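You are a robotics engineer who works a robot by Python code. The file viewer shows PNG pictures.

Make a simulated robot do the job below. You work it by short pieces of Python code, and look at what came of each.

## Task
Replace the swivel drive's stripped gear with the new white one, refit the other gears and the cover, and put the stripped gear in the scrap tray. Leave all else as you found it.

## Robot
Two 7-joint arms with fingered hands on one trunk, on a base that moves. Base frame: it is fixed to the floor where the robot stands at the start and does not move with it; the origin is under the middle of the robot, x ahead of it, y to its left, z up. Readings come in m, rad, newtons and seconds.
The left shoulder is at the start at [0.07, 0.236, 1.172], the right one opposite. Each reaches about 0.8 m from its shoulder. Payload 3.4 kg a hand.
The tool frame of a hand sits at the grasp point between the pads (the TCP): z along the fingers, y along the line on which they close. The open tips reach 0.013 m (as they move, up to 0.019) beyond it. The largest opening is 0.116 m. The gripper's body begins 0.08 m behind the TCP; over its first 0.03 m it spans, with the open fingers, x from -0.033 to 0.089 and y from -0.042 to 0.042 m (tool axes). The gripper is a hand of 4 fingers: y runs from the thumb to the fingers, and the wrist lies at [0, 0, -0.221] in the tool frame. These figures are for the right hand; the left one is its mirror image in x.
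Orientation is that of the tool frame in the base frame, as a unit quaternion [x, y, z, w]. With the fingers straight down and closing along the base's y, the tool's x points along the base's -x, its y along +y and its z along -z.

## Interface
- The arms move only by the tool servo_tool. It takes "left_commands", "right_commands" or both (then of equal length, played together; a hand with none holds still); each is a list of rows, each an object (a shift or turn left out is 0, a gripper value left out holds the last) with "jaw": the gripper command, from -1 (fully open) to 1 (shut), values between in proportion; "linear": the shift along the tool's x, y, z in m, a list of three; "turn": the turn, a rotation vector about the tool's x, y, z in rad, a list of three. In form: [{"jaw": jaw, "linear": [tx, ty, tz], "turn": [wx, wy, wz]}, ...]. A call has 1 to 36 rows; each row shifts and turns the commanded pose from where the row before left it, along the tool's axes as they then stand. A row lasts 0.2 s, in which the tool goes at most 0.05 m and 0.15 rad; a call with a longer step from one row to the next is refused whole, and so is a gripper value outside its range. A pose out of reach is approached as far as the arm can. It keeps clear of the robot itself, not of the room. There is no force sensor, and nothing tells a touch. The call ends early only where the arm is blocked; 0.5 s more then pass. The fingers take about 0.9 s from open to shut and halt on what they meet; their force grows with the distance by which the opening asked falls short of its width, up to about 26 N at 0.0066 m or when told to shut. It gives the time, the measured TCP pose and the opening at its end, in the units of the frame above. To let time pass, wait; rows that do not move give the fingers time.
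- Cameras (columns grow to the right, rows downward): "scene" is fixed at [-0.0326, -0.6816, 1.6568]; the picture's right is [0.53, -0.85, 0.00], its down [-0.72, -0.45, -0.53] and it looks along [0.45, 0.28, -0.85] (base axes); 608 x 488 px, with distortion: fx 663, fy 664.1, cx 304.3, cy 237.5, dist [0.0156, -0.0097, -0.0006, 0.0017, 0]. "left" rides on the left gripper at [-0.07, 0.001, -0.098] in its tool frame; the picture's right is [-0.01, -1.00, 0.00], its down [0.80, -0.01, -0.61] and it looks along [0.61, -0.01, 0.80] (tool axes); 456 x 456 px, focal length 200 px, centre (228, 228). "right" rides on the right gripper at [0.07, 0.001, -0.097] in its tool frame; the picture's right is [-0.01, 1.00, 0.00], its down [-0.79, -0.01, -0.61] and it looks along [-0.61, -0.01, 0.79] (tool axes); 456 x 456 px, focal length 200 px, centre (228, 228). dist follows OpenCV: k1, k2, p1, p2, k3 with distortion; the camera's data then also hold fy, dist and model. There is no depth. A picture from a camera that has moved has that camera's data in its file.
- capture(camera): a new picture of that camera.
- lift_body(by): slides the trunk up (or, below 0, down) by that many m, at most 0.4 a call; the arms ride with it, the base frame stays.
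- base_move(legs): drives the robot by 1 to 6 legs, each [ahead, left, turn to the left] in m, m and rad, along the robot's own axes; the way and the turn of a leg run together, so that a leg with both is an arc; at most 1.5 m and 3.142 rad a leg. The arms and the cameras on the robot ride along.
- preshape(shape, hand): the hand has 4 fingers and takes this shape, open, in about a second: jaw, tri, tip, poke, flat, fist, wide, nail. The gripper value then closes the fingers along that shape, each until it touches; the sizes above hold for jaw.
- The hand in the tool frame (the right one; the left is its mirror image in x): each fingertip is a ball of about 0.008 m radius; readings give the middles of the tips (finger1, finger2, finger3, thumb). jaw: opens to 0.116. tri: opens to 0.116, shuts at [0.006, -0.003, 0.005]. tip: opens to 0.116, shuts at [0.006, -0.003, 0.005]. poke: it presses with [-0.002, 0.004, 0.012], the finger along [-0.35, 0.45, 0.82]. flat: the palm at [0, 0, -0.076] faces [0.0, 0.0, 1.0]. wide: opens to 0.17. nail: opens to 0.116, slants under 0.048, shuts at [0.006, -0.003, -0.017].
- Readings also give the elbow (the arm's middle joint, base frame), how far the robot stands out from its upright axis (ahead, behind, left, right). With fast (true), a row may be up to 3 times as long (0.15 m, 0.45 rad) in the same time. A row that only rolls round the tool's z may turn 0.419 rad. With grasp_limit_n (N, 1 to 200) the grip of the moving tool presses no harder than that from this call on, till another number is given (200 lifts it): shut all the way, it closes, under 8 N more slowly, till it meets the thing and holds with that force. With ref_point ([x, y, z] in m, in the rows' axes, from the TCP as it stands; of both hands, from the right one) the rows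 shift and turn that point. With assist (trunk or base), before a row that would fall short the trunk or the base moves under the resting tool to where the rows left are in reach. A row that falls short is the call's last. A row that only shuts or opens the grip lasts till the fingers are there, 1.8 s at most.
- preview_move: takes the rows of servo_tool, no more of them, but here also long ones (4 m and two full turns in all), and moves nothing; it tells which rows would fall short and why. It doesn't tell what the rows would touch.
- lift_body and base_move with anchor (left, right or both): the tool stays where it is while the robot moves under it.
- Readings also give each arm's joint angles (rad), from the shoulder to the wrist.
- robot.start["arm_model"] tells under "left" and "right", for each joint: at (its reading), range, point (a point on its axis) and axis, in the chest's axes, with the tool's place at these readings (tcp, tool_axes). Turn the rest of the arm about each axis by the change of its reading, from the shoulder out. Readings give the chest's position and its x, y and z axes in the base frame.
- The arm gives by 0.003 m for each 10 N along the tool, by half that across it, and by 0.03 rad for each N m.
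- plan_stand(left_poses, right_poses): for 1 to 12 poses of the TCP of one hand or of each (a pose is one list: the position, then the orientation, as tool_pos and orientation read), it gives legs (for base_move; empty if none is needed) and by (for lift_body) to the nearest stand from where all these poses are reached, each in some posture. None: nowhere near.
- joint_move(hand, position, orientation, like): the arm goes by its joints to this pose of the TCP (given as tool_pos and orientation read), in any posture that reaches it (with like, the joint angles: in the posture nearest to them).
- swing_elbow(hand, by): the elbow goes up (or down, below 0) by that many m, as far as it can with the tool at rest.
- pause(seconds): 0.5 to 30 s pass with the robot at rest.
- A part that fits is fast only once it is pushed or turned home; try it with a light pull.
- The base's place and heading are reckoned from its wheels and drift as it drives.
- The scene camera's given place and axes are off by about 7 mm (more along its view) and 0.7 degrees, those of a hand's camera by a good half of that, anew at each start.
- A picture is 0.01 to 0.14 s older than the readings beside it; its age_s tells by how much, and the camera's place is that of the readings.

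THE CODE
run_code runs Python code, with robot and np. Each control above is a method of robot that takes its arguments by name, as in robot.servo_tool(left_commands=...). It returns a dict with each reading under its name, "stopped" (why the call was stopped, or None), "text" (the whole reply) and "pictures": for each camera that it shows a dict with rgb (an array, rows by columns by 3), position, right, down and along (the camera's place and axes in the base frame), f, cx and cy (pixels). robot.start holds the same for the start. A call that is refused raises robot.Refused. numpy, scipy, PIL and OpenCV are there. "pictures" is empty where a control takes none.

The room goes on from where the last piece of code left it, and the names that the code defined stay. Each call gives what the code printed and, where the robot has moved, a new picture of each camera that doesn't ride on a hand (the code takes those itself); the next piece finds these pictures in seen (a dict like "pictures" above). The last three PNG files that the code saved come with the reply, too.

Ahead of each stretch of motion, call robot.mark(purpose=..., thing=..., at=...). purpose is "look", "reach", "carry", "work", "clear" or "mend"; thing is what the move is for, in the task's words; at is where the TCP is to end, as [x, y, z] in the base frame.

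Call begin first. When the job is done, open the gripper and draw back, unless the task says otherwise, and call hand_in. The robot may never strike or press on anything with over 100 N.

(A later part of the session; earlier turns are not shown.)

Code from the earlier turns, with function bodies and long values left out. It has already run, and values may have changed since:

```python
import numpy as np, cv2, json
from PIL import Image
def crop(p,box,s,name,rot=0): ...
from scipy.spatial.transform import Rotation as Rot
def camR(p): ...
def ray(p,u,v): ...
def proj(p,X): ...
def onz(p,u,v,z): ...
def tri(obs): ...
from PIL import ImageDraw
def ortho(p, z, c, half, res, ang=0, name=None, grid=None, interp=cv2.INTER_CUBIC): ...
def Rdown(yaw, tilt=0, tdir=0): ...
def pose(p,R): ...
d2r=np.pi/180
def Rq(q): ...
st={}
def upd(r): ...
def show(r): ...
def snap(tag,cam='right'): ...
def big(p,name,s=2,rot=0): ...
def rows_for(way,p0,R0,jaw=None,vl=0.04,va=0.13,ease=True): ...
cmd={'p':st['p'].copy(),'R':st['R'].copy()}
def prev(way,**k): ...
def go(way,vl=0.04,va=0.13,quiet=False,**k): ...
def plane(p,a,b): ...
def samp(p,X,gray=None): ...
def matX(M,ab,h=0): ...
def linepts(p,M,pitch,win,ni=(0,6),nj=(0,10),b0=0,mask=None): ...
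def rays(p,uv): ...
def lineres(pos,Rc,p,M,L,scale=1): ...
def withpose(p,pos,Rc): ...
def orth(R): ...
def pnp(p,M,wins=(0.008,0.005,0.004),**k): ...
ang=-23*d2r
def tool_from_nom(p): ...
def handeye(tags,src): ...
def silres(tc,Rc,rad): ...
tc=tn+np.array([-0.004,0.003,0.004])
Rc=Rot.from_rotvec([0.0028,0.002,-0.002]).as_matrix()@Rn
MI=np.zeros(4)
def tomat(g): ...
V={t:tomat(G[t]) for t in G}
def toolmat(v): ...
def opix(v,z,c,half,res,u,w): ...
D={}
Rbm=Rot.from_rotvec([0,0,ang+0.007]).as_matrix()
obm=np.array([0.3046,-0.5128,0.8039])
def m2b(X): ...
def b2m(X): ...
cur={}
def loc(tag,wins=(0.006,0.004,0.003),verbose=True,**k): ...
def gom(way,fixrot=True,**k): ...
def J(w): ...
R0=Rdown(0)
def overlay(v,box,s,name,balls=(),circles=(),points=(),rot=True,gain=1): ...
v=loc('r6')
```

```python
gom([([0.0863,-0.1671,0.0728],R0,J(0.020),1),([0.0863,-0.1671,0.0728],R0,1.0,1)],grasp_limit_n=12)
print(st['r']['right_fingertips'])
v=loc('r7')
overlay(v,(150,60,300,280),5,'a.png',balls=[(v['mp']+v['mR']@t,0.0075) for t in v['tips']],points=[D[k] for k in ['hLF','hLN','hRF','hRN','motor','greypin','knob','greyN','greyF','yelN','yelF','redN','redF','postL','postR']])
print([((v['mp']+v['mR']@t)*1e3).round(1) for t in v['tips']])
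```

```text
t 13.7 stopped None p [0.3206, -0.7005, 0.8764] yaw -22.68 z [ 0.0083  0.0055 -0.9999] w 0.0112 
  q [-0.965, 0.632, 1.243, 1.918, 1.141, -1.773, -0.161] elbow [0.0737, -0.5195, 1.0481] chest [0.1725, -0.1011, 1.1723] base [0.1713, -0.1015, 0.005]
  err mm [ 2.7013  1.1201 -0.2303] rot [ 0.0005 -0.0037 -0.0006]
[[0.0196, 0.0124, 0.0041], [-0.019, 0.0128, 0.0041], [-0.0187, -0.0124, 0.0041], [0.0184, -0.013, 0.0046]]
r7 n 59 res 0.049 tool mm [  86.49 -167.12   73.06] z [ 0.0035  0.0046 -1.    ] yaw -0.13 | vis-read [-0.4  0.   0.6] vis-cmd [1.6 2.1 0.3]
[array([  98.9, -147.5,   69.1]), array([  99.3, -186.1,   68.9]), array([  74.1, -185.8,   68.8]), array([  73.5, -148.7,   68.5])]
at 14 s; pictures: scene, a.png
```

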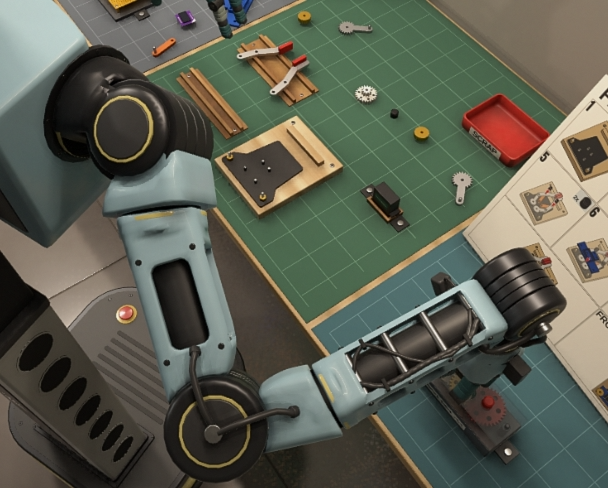

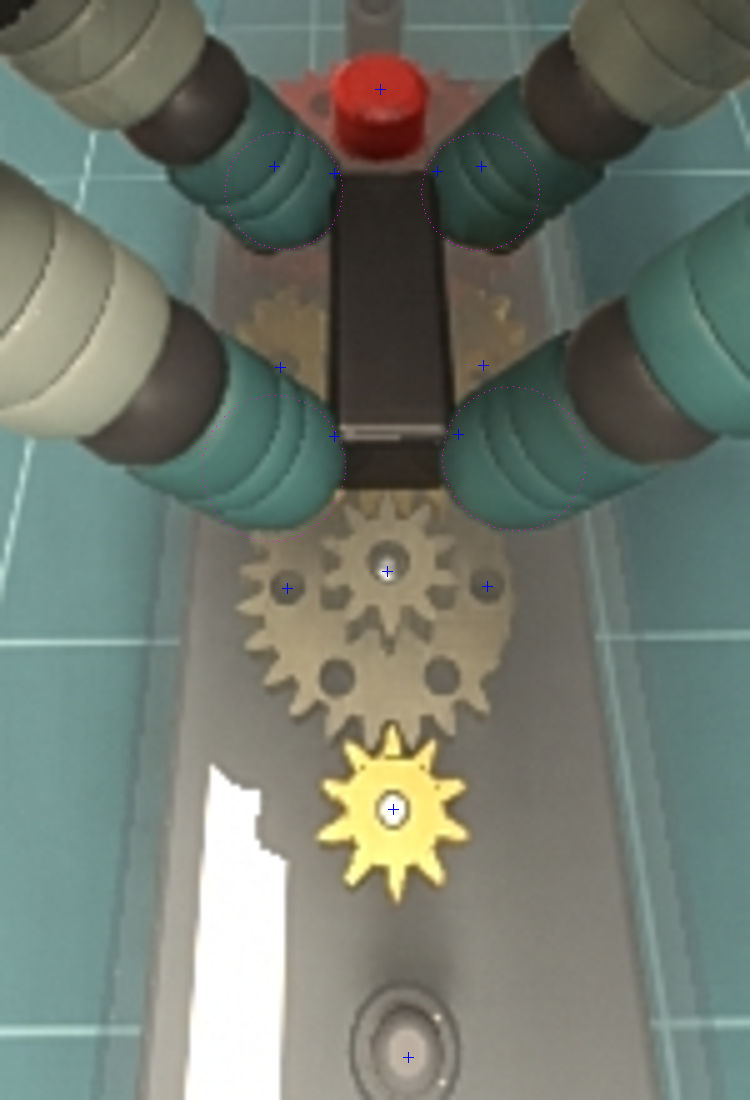

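```python
robot.mark(purpose='carry',thing='swivel drive cover',at=[float(x) for x in m2b([0.15,-0.01,0.02])])
gom([([0.0865,-0.1671,0.083],None,None,3),([0.0865,-0.1671,0.103],None,None,2)])
v=loc('r8')
def rel(va,vb,X): return vb['mp']+vb['mR']@va['mR'].T@(np.array(X)-va['mp'])
overlay(v,(150,40,300,280),5,'a.png',points=[rel(V['r7'],v,D[k]) for k in ['hLF','hLN','hRF','hRN','postL']])
```

```text
t 15.2 stopped None p [0.318, -0.7011, 0.906] yaw -22.59 z [ 0.0094  0.0039 -0.9999] w 0.0119 
  q [-0.969, 0.656, 1.323, 1.936, 1.18, -1.85, -0.154] elbow [0.081, -0.5224, 1.0536] chest [0.1726, -0.1012, 1.1724] base [0.1713, -0.1015, 0.005]
  err mm [ 0.0796  0.5072 -0.5709] rot [-0.0012 -0.0048  0.001 ]
r8 n 56 res 0.045 tool mm [  86.07 -168.71  102.44] z [ 0.0041  0.0048 -1.    ] yaw -0.10 | vis-read [ 1.3 -0.   0.3] vis-cmd [ 1.2  0.5 -0.2]
at 15 s; pictures: scene, a.png
```

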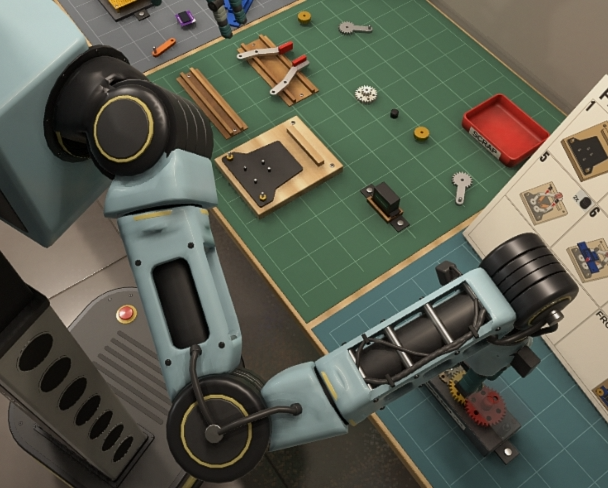

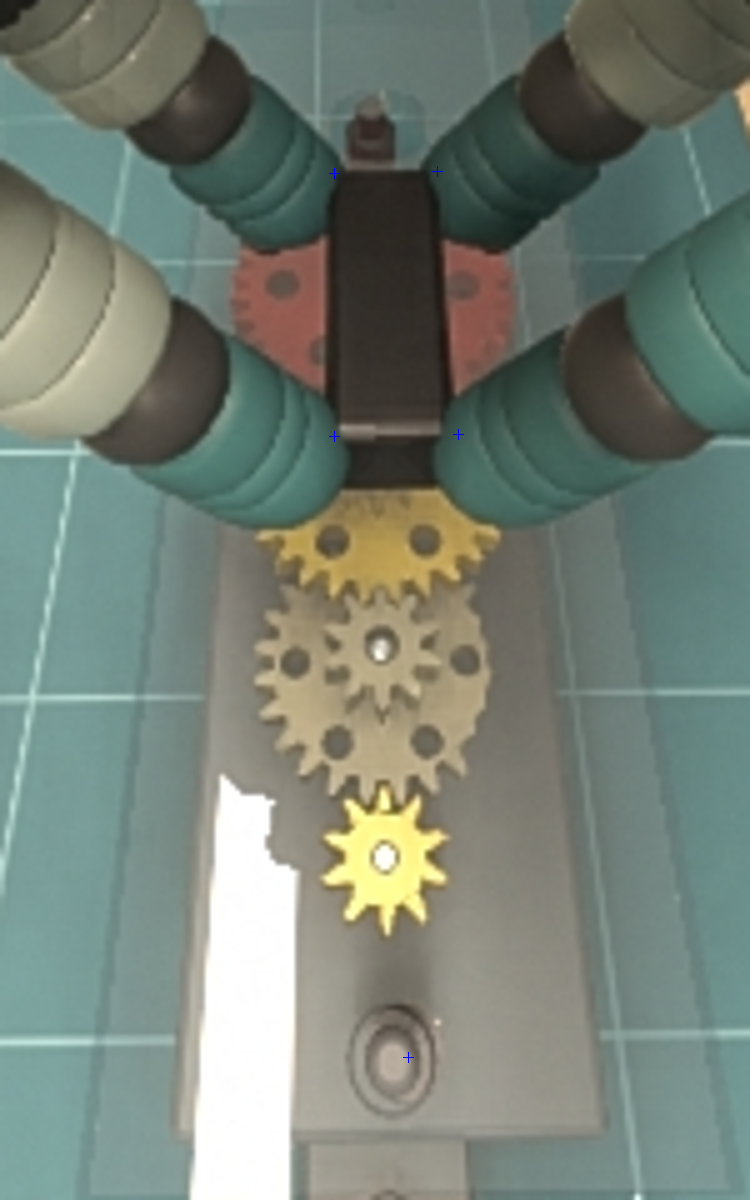

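```python
def onplane(v,u,w,axis,val):
    o,d=ray(v,u,w); return o+d*(val-o[axis])/d[axis]
print('handle foot',onplane(V['r6'],220,181.3,1,-0.149)*1e3, onplane(V['r5'],300-555/7,280-768/7,1,-0.149)*1e3)
def scene(tag):
    p=dict(robot.capture(camera='scene')['pictures']['scene']); q=dict(V['s0']); q['rgb']=p['rgb']; V[tag]=q; return q
s1=scene('s1')
ims=[ortho(V[t],0.054,(0.088,-0.17),(0.11,0.04),0.0002,0,None,0.01) for t in ['r7','r8','s1','s0']]
W=Image.new('RGB',(1100,1600))
for i,im in enumerate(ims): W.paste(im,(0,400*i))
W.save('a.png'); big(V['r8'],'b.png',2,180)
```

```text
handle foot [  86.1436 -149.       59.9193] [  85.9597 -149.       59.879 ]
at 15 s; pictures: a.png, b.png
```

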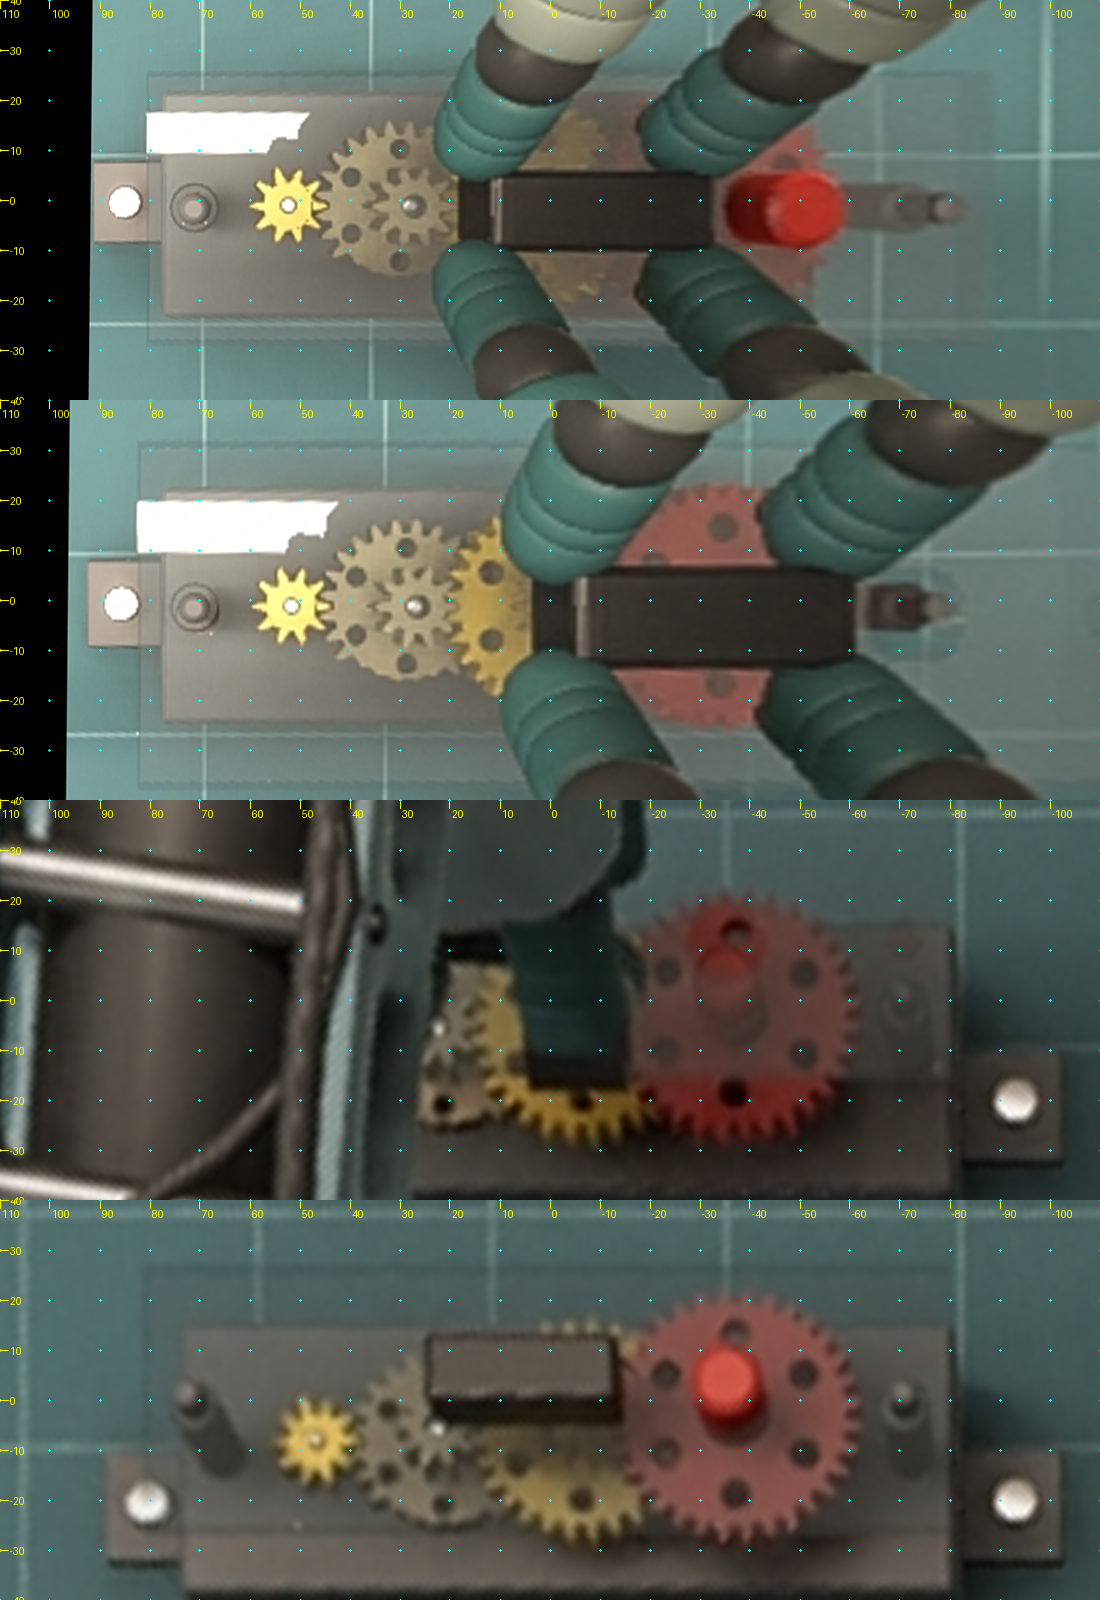

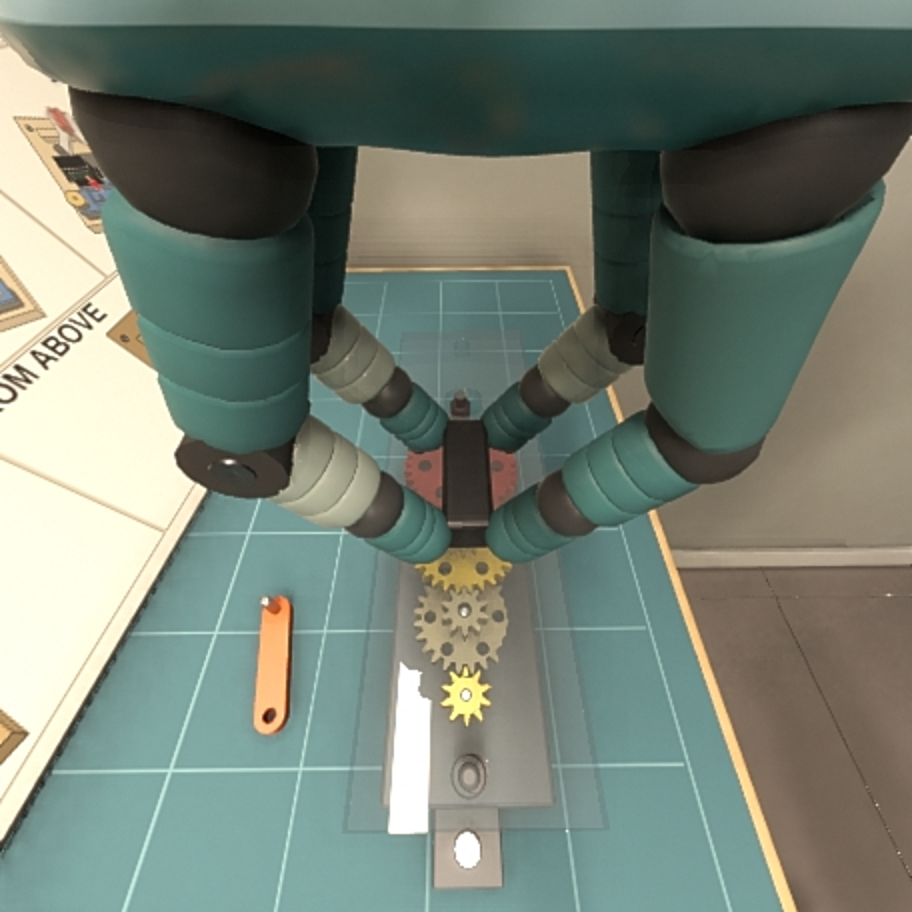

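```python
prev([(m2b([0.145,-0.03,0.095]),None),(m2b([0.15,-0.008,0.05]),None),(m2b([0.15,-0.008,0.017]),None)])
gom([([0.145,-0.03,0.095],R0),([0.15,-0.008,0.06],R0),([0.15,-0.008,0.024],R0,None,2)])
v=loc('r9'); big(v,'a.png',2,180)
```

```text
7 every row is in reach
right fingertips at the last pose, as now bent (base frame): [[0.459, -0.564, 0.817], [0.445, -0.599, 0.817], [0.422, -0.59, 0.817], [0.437, -0.554, 0.817]]
t 17.3 stopped None p [0.4386, -0.5792, 0.8306] yaw -22.59 z [-0.0028  0.0006 -1.    ] w 0.0119 
  q [-0.82, 0.857, 0.745, 2.112, 1.07, -1.642, 0.401] elbow [0.1351, -0.5544, 1.0443] chest [0.173, -0.101, 1.1723] base [0.1713, -0.1015, 0.005]
  err mm [-0.1022 -1.3976  2.466 ] rot [-0.0016  0.0018 -0.0007]
r9 n 39 res 0.052 tool mm [149.02 -10.25  26.08] z [-0.0049 -0.0039 -1.    ] yaw -0.13 | vis-read [-0.2 -0.4 -0.6] vis-cmd [ 0.2 -1.8  1.8]
at 17 s; pictures: scene, a.png
```

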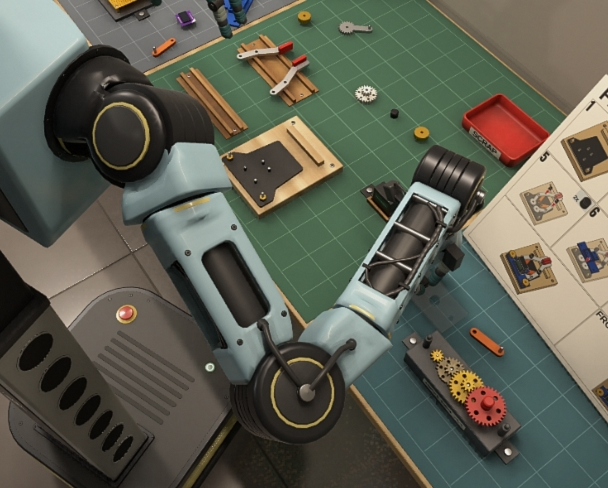

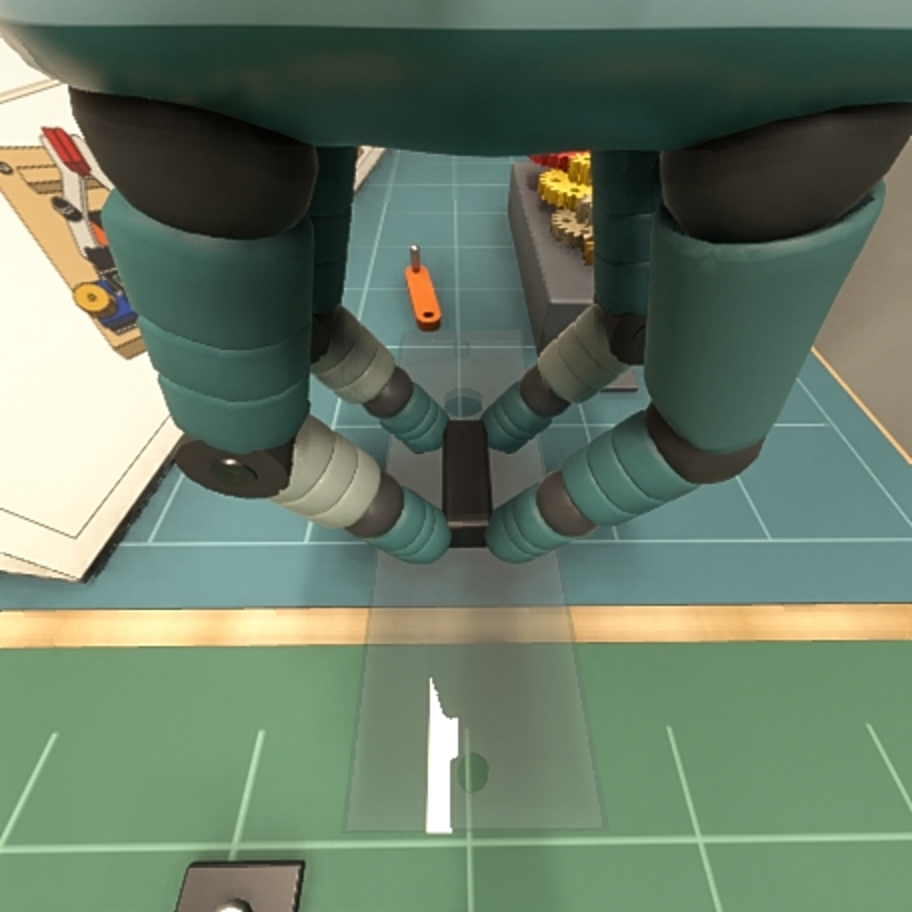

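```python
s2=scene('s2')
gom([([0.149,-0.0095,0.0168],R0,None,2)])
v=loc('r10')
robot.mark(purpose='clear',thing='swivel drive cover',at=[float(x) for x in m2b([0.145,-0.02,0.07])])
gom([(cur['p'],None,J(0.028),1),([0.149,-0.0095,0.045],R0,None,1),([0.135,-0.05,0.095],R0,J(0.04),2)])
v=loc('r11'); big(v,'a.png',2,180)
crop(s2,(390,310,540,480),6,'b.png')
```

```text
t 18.1 stopped None p [0.4396, -0.5765, 0.8199] yaw -22.59 z [ 0.0039  0.005  -1.    ] w 0.0119 
  q [-0.815, 0.853, 0.717, 2.103, 1.056, -1.614, 0.403] elbow [0.1348, -0.5556, 1.0434] chest [0.1728, -0.1008, 1.1723] base [0.1713, -0.1015, 0.005]
  err mm [0.6305 0.5967 1.042 ] rot [ 0.0012  0.0012 -0.003 ]
r10 n 32 res 0.072 tool mm [149.6   -7.41  17.17] z [-0.0002  0.0034 -1.    ] yaw -0.15 | vis-read [ 0.5 -0.5  1.2] vis-cmd [0.8 0.3 2.2]
t 20.2 stopped None p [0.4099, -0.6079, 0.9011] yaw -22.02 z [ 0.0089  0.0012 -1.    ] w 0.0414 
  q [-0.871, 0.794, 1.061, 2.169, 1.19, -1.84, 0.276] elbow [0.1123, -0.5475, 1.0501] chest [0.173, -0.1009, 1.1723] base [0.1713, -0.1015, 0.005]
  err mm [0.7784 2.9069 4.4073] rot [ 0.0005 -0.0049  0.0044]
r11 n 91 res 0.076 tool mm [132.75 -48.18  97.09] z [ 0.0112  0.0028 -0.9999] yaw 0.44 | vis-read [-1.  -0.8 -0.1] vis-cmd [-1.4  2.1  4.3]
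at 20 s; pictures: scene, a.png, b.png
```

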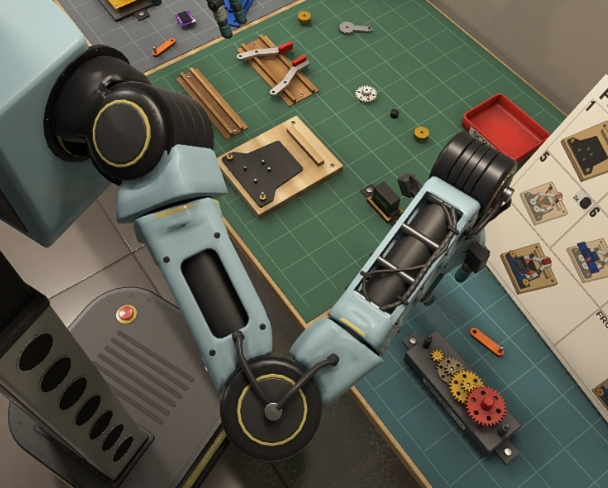

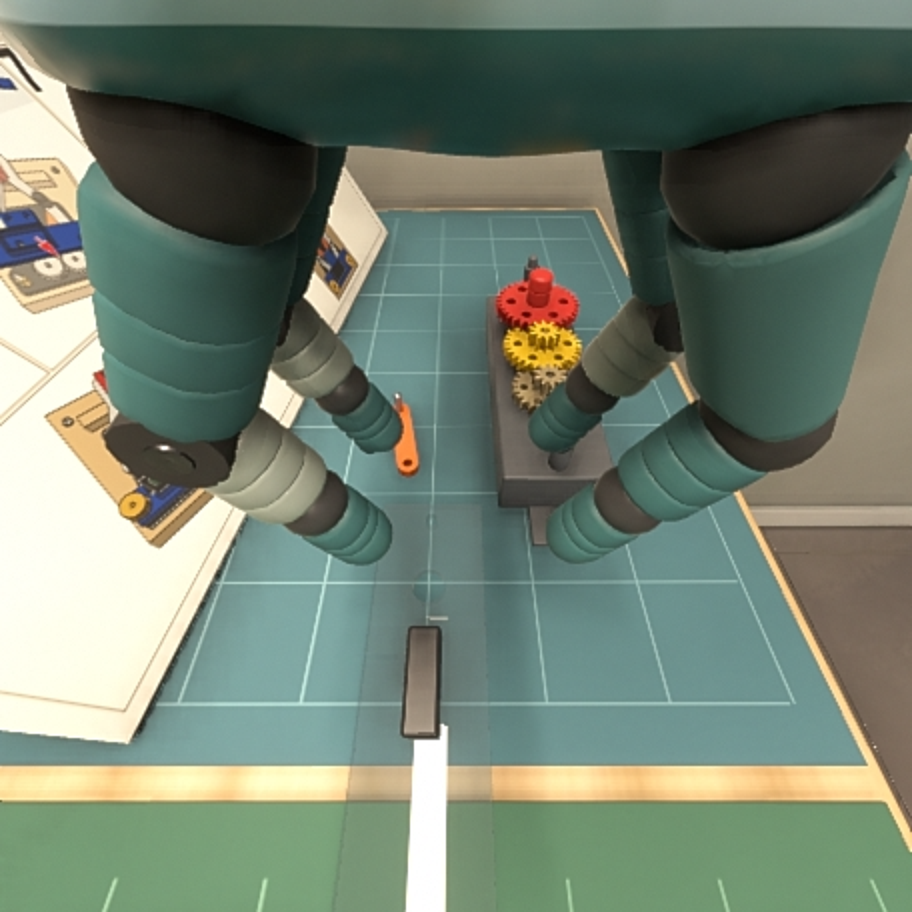

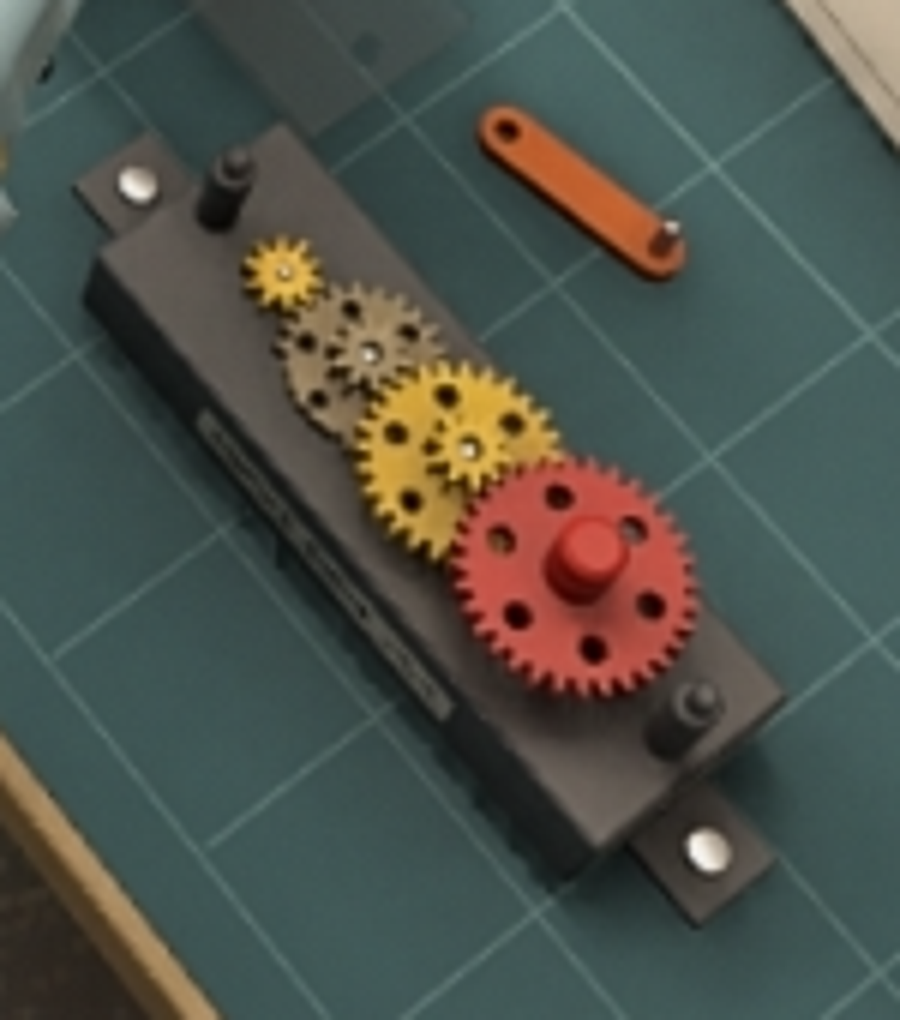

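```python
def circ(b,h,r): return (np.array([0.0864,b,h]),r)
C=[circ(-0.2065,0.051,0.0255),circ(-0.2065,0.046,0.0255),circ(-0.1745,0.0443,0.0225),circ(-0.1745,0.0393,0.0225),circ(-0.1745,0.053,0.009),circ(-0.1455,0.0373,0.0195),circ(-0.1455,0.046,0.009)]
overlay(V['r11'],(150,230,225,335),12,'a.png',circles=C,gain=1.2)
overlay(V['r9'],(150,310,215,385),14,'b.png',circles=C,gain=1.2)
ortho(s2,0.051,(0.0864,-0.19),(0.05,0.035),0.0001,0,'c.png',0.01)
```

```text
at 20 s; pictures: a.png, b.png, c.png
```

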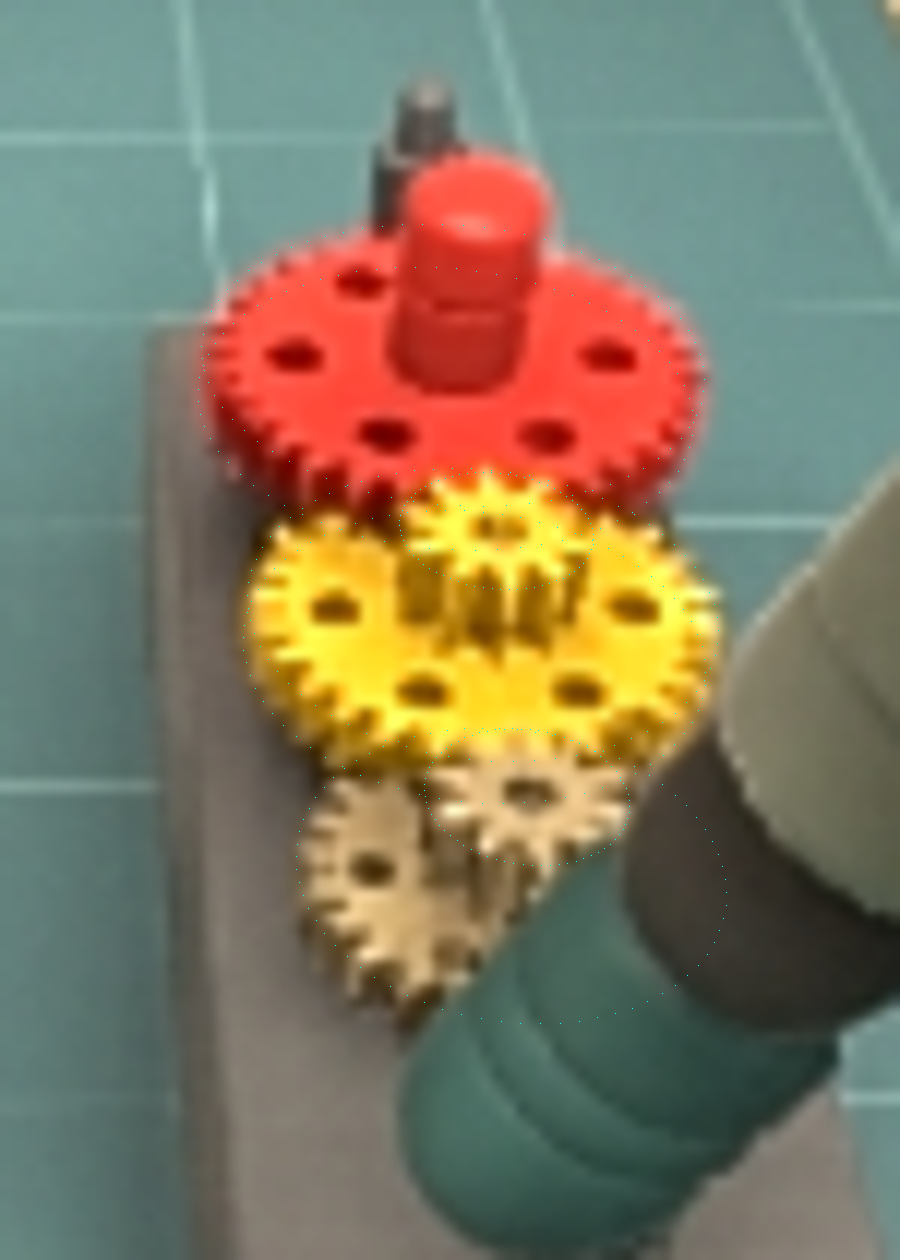

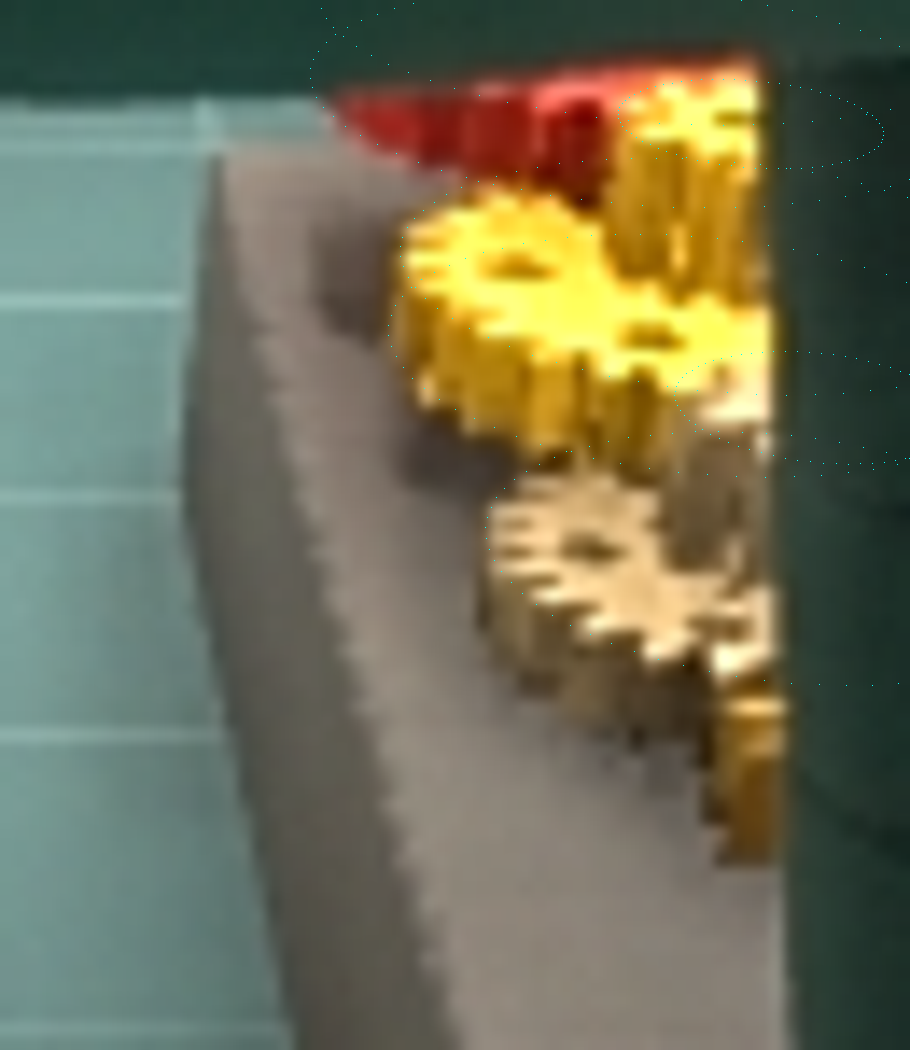

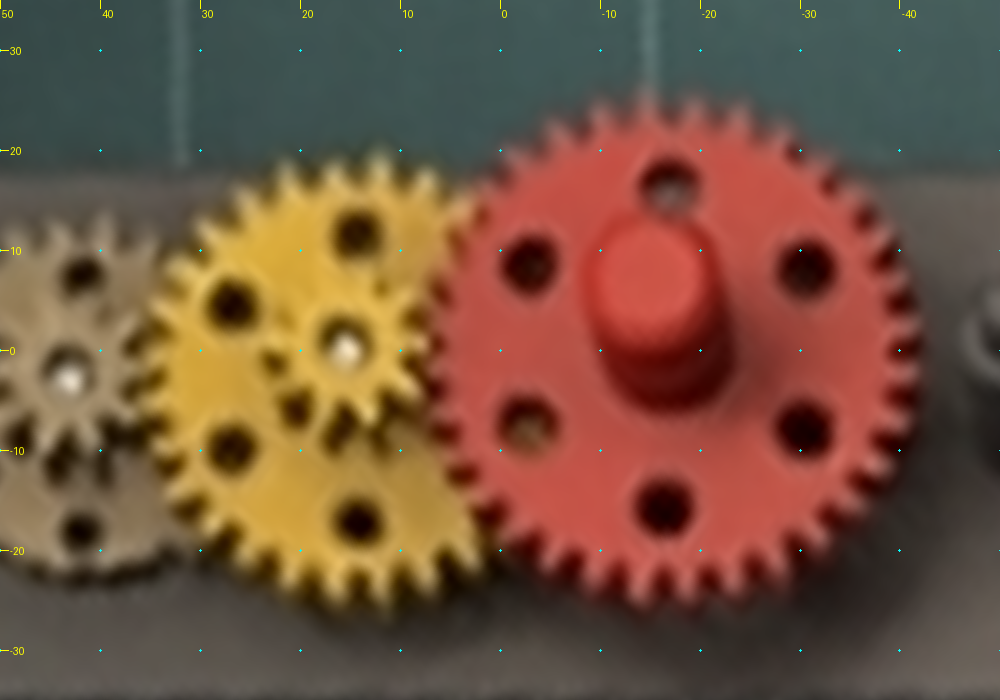

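```python
g0=np.array([0.019,0,0.005])
def RT(yaw=0,tilt=10): return Rdown(yaw*d2r,tilt*d2r,(yaw-90)*d2r)
def pin(X,R,*rest,g=None): return (np.array(X)-R@(g0 if g is None else g),R,*rest)
def pinch(v): return v['mp']+v['mR']@g0
R1=RT(); print(R1)
robot.mark(purpose='reach',thing='red gear',at=[float(x) for x in m2b(pin([0.0864,-0.2065,0.062],R1)[0])])
gom([pin([0.09,-0.18,0.092],R1,J(0.028)),pin([0.0864,-0.2065,0.079],R1,J(0.028),2)])
v=loc('r12'); print(pinch(v)*1e3, st['r']['right_fingertips'])
overlay(v,(150,60,300,260),6,'a.png',balls=[(v['mp']+v['mR']@t,0.0075) for t in v['tips']],circles=C,points=[D['knob']])
```

```text
[[ 0.      1.      0.    ]
 [ 0.9848  0.     -0.1736]
 [-0.1736  0.     -0.9848]]
t 22.0 stopped None p [0.2992, -0.7541, 0.8884] yaw -22.56 z [-0.0734 -0.1593 -0.9845] w 0.0268 
  q [-0.979, 0.674, 1.278, 1.854, 0.981, -1.749, -0.234] elbow [0.0813, -0.5281, 1.0529] chest [0.1725, -0.1014, 1.1708] base [0.1713, -0.1015, 0.005]
  err mm [0.5679 1.5317 1.5727] rot [-0.0012 -0.0005  0.0027]
r12 n 58 res 0.089 tool mm [  87.59 -224.19   84.19] z [-0.0061 -0.1771 -0.9842] yaw 0.02 | vis-read [-0.2  0.7 -0.3] vis-cmd [-0.2  2.3  1.3]
[  87.5283 -206.3732   75.9033] [[0.0192, 0.022, 0.0047], [-0.0194, 0.0217, 0.0053], [-0.0194, -0.0227, 0.0053], [0.0193, -0.0223, 0.0048]]
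at 22 s; pictures: scene, a.png
```

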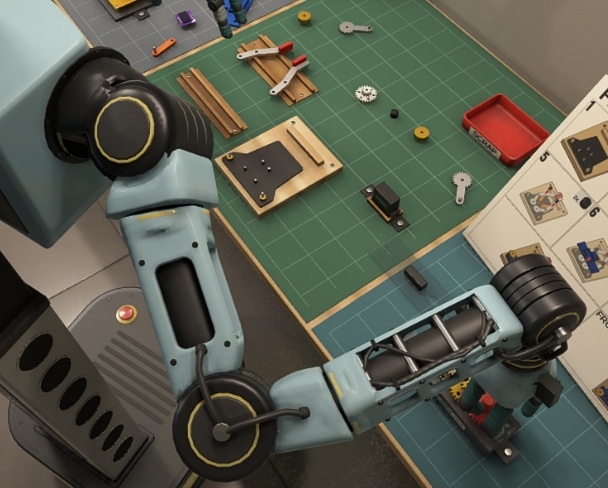

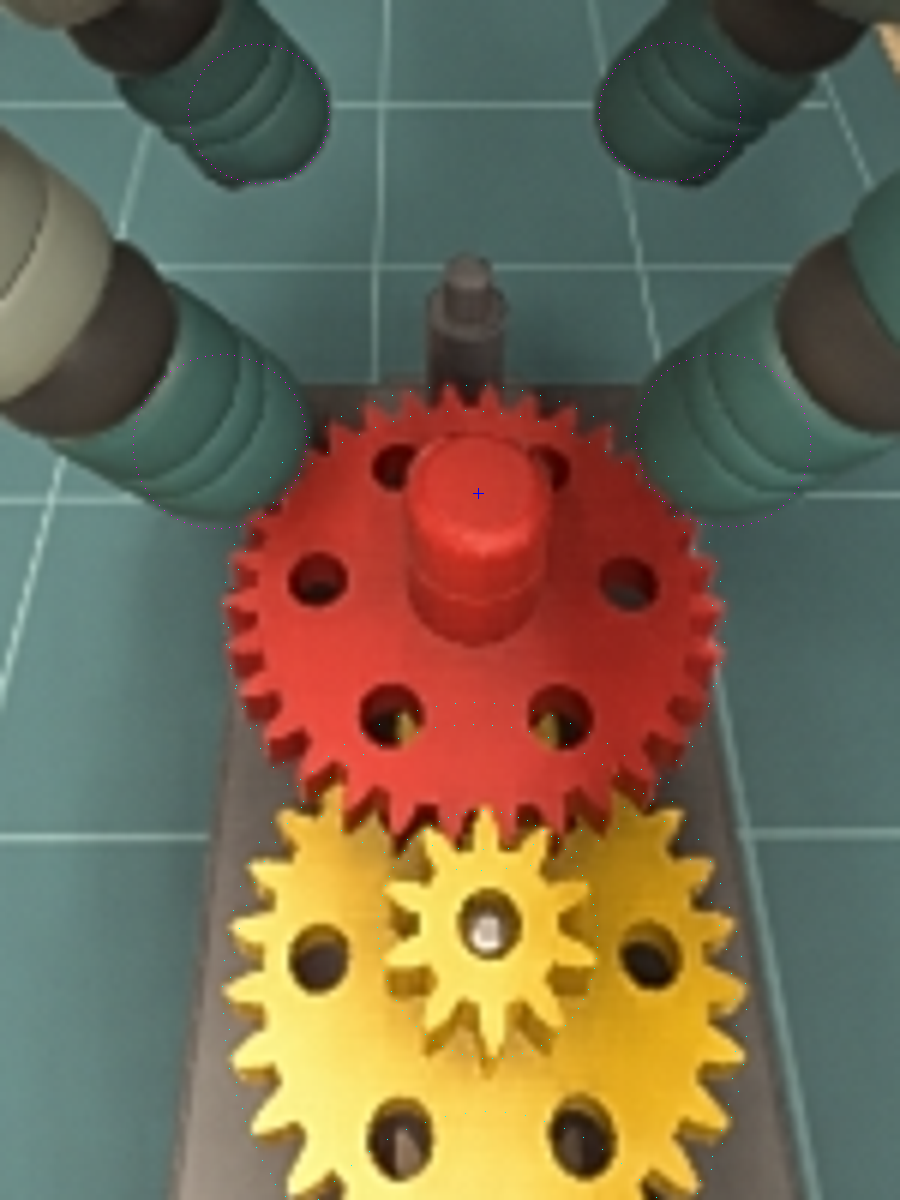

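```python
gom([pin([0.0864,-0.2065,0.062],R1,J(0.022),2)])
v=loc('r13'); print(pinch(v)*1e3, st['r']['right_fingertips'])
overlay(v,(150,60,300,260),5,'a.png',balls=[(v['mp']+v['mR']@t,0.0075) for t in v['tips']],circles=C,points=[D['knob']])
```

```text
t 23.1 stopped None p [0.2978, -0.7543, 0.8733] yaw -22.44 z [-0.065  -0.1538 -0.986 ] w 0.0234 
  q [-0.939, 0.649, 1.237, 1.834, 0.942, -1.724, -0.257] elbow [0.083, -0.5242, 1.0475] chest [0.1726, -0.1008, 1.1727] base [0.1713, -0.1015, 0.005]
  err mm [0.3231 1.0198 0.439 ] rot [ 0.0036 -0.0016  0.0052]
r13 n 52 res 0.060 tool mm [  86.52 -224.77   69.54] z [-0.0038 -0.1713 -0.9852] yaw 0.03 | vis-read [-0.   0.8  0.1] vis-cmd [-0.1  1.9  0.6]
[  86.4816 -206.9108   61.3593] [[0.0197, 0.0176, 0.0036], [-0.019, 0.0189, 0.004], [-0.0194, -0.0192, 0.0035], [0.0192, -0.0191, 0.0035]]
at 23 s; pictures: scene, a.png
```

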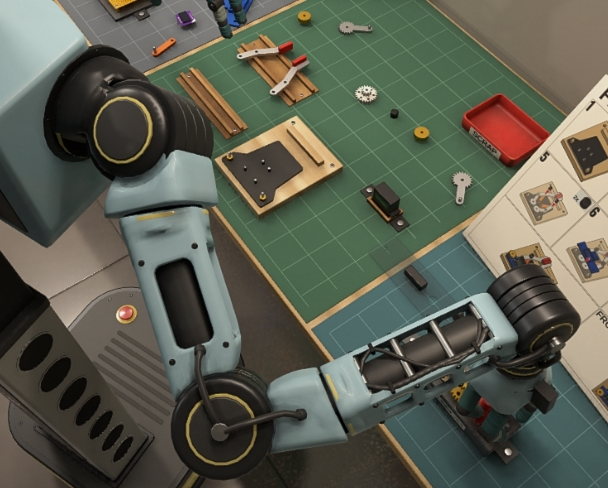

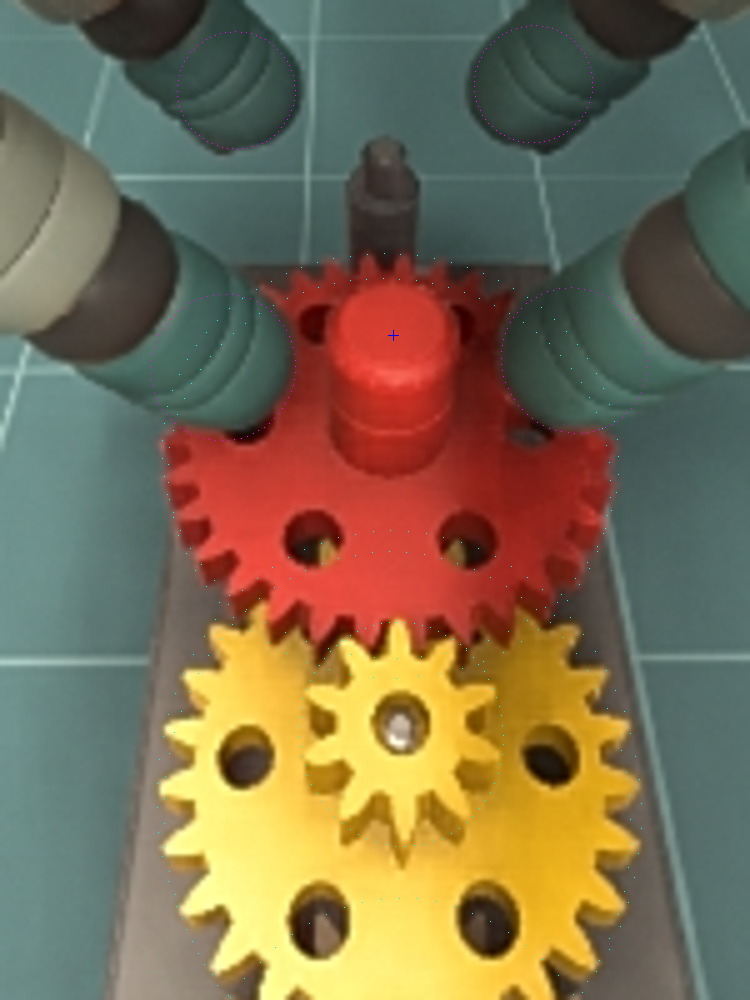

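```python
gom([(cur['p'],None,J(0.006),1)],grasp_limit_n=12)
v=loc('r14'); print(pinch(v)*1e3, st['r']['right_fingertips'])
overlay(v,(150,60,300,260),5,'a.png',balls=[(v['mp']+v['mR']@t,0.0075) for t in v['tips']],circles=C,points=[D['knob']])
```

```text
t 24.5 stopped None p [0.2978, -0.7545, 0.8735] yaw -22.43 z [-0.0655 -0.1565 -0.9855] w 0.0126 
  q [-0.939, 0.649, 1.237, 1.836, 0.942, -1.724, -0.257] elbow [0.0819, -0.522, 1.0455] chest [0.1724, -0.101, 1.1726] base [0.1713, -0.1015, 0.005]
  err mm [0.3231 0.8198 0.639 ] rot [ 0.0008 -0.001   0.0052]
r14 n 43 res 0.055 tool mm [  86.63 -225.19   69.51] z [-0.0032 -0.171  -0.9853] yaw 0.05 | vis-read [ 0.   0.6 -0.1] vis-cmd [0.  1.5 0.5]
[  86.5881 -207.3207   61.3316] [[0.0192, 0.0123, 0.0042], [-0.0188, 0.0065, 0.0013], [-0.0188, -0.0063, 0.001], [0.0186, -0.012, 0.0046]]
at 25 s; pictures: scene, a.png
```

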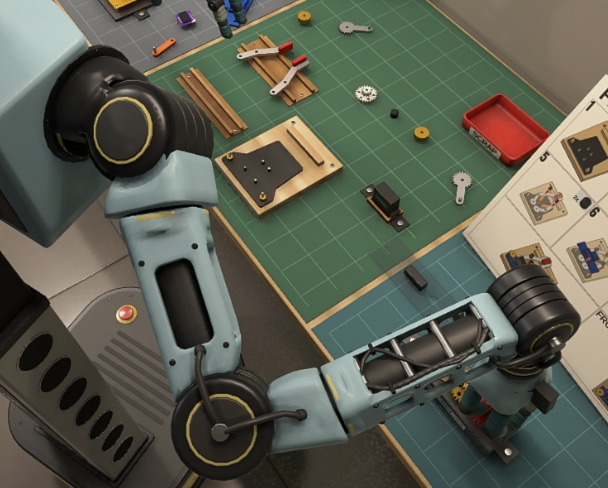

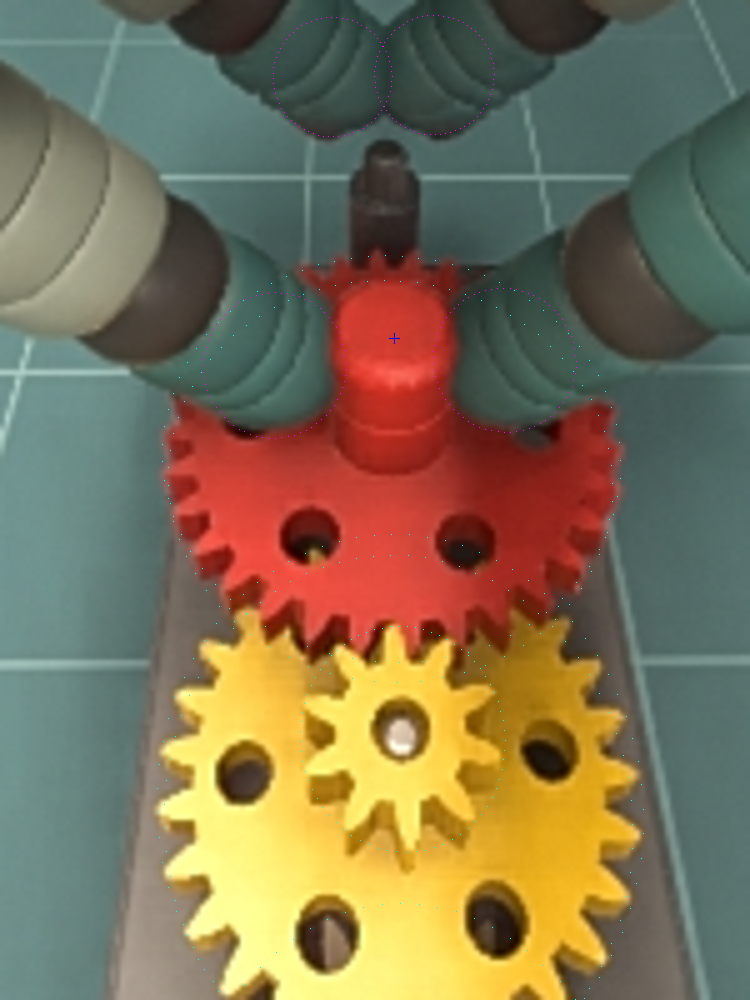

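```python
robot.mark(purpose='carry',thing='red gear',at=[float(x) for x in m2b(pin([0.05,-0.315,0.016],R1)[0])])
p=cur['p'].copy()
gom([(p+[0,0.0005,0.012],None,None,3),(p+[0,0.0005,0.028],None,None,2)])
v=loc('r15'); print(pinch(v)*1e3, st['r']['right_fingertips'])
overlay(v,(150,60,300,260),5,'a.png',circles=[(rel(V['r14'],v,C[0][0]),0.0255)]+C[2:],points=[rel(V['r14'],v,D['knob'])])
crop(scene('s3'),(390,310,540,480),6,'b.png')
```

```text
t 26.1 stopped None p [0.2981, -0.7529, 0.9018] yaw -22.59 z [-0.0652 -0.1537 -0.986 ] w 0.0099 
  q [-0.948, 0.668, 1.314, 1.862, 0.974, -1.803, -0.258] elbow [0.0802, -0.5268, 1.052] chest [0.1726, -0.1008, 1.1727] base [0.1714, -0.1015, 0.005]
  err mm [0.431  1.9582 0.939 ] rot [ 0.0036 -0.0018  0.0024]
r15 n 41 res 0.067 tool mm [  85.92 -224.7    98.37] z [-0.0034 -0.1728 -0.985 ] yaw 0.03 | vis-read [-0.3 -0.5  0.5] vis-cmd [-0.7  1.4  1.4]
[  85.8841 -206.8546   90.1621] [[0.0187, 0.0135, 0.0048], [-0.0189, 0.0071, 0.0023], [-0.0191, -0.007, 0.0018], [0.0188, -0.0128, 0.0042]]
at 26 s; pictures: scene, a.png, b.png
```

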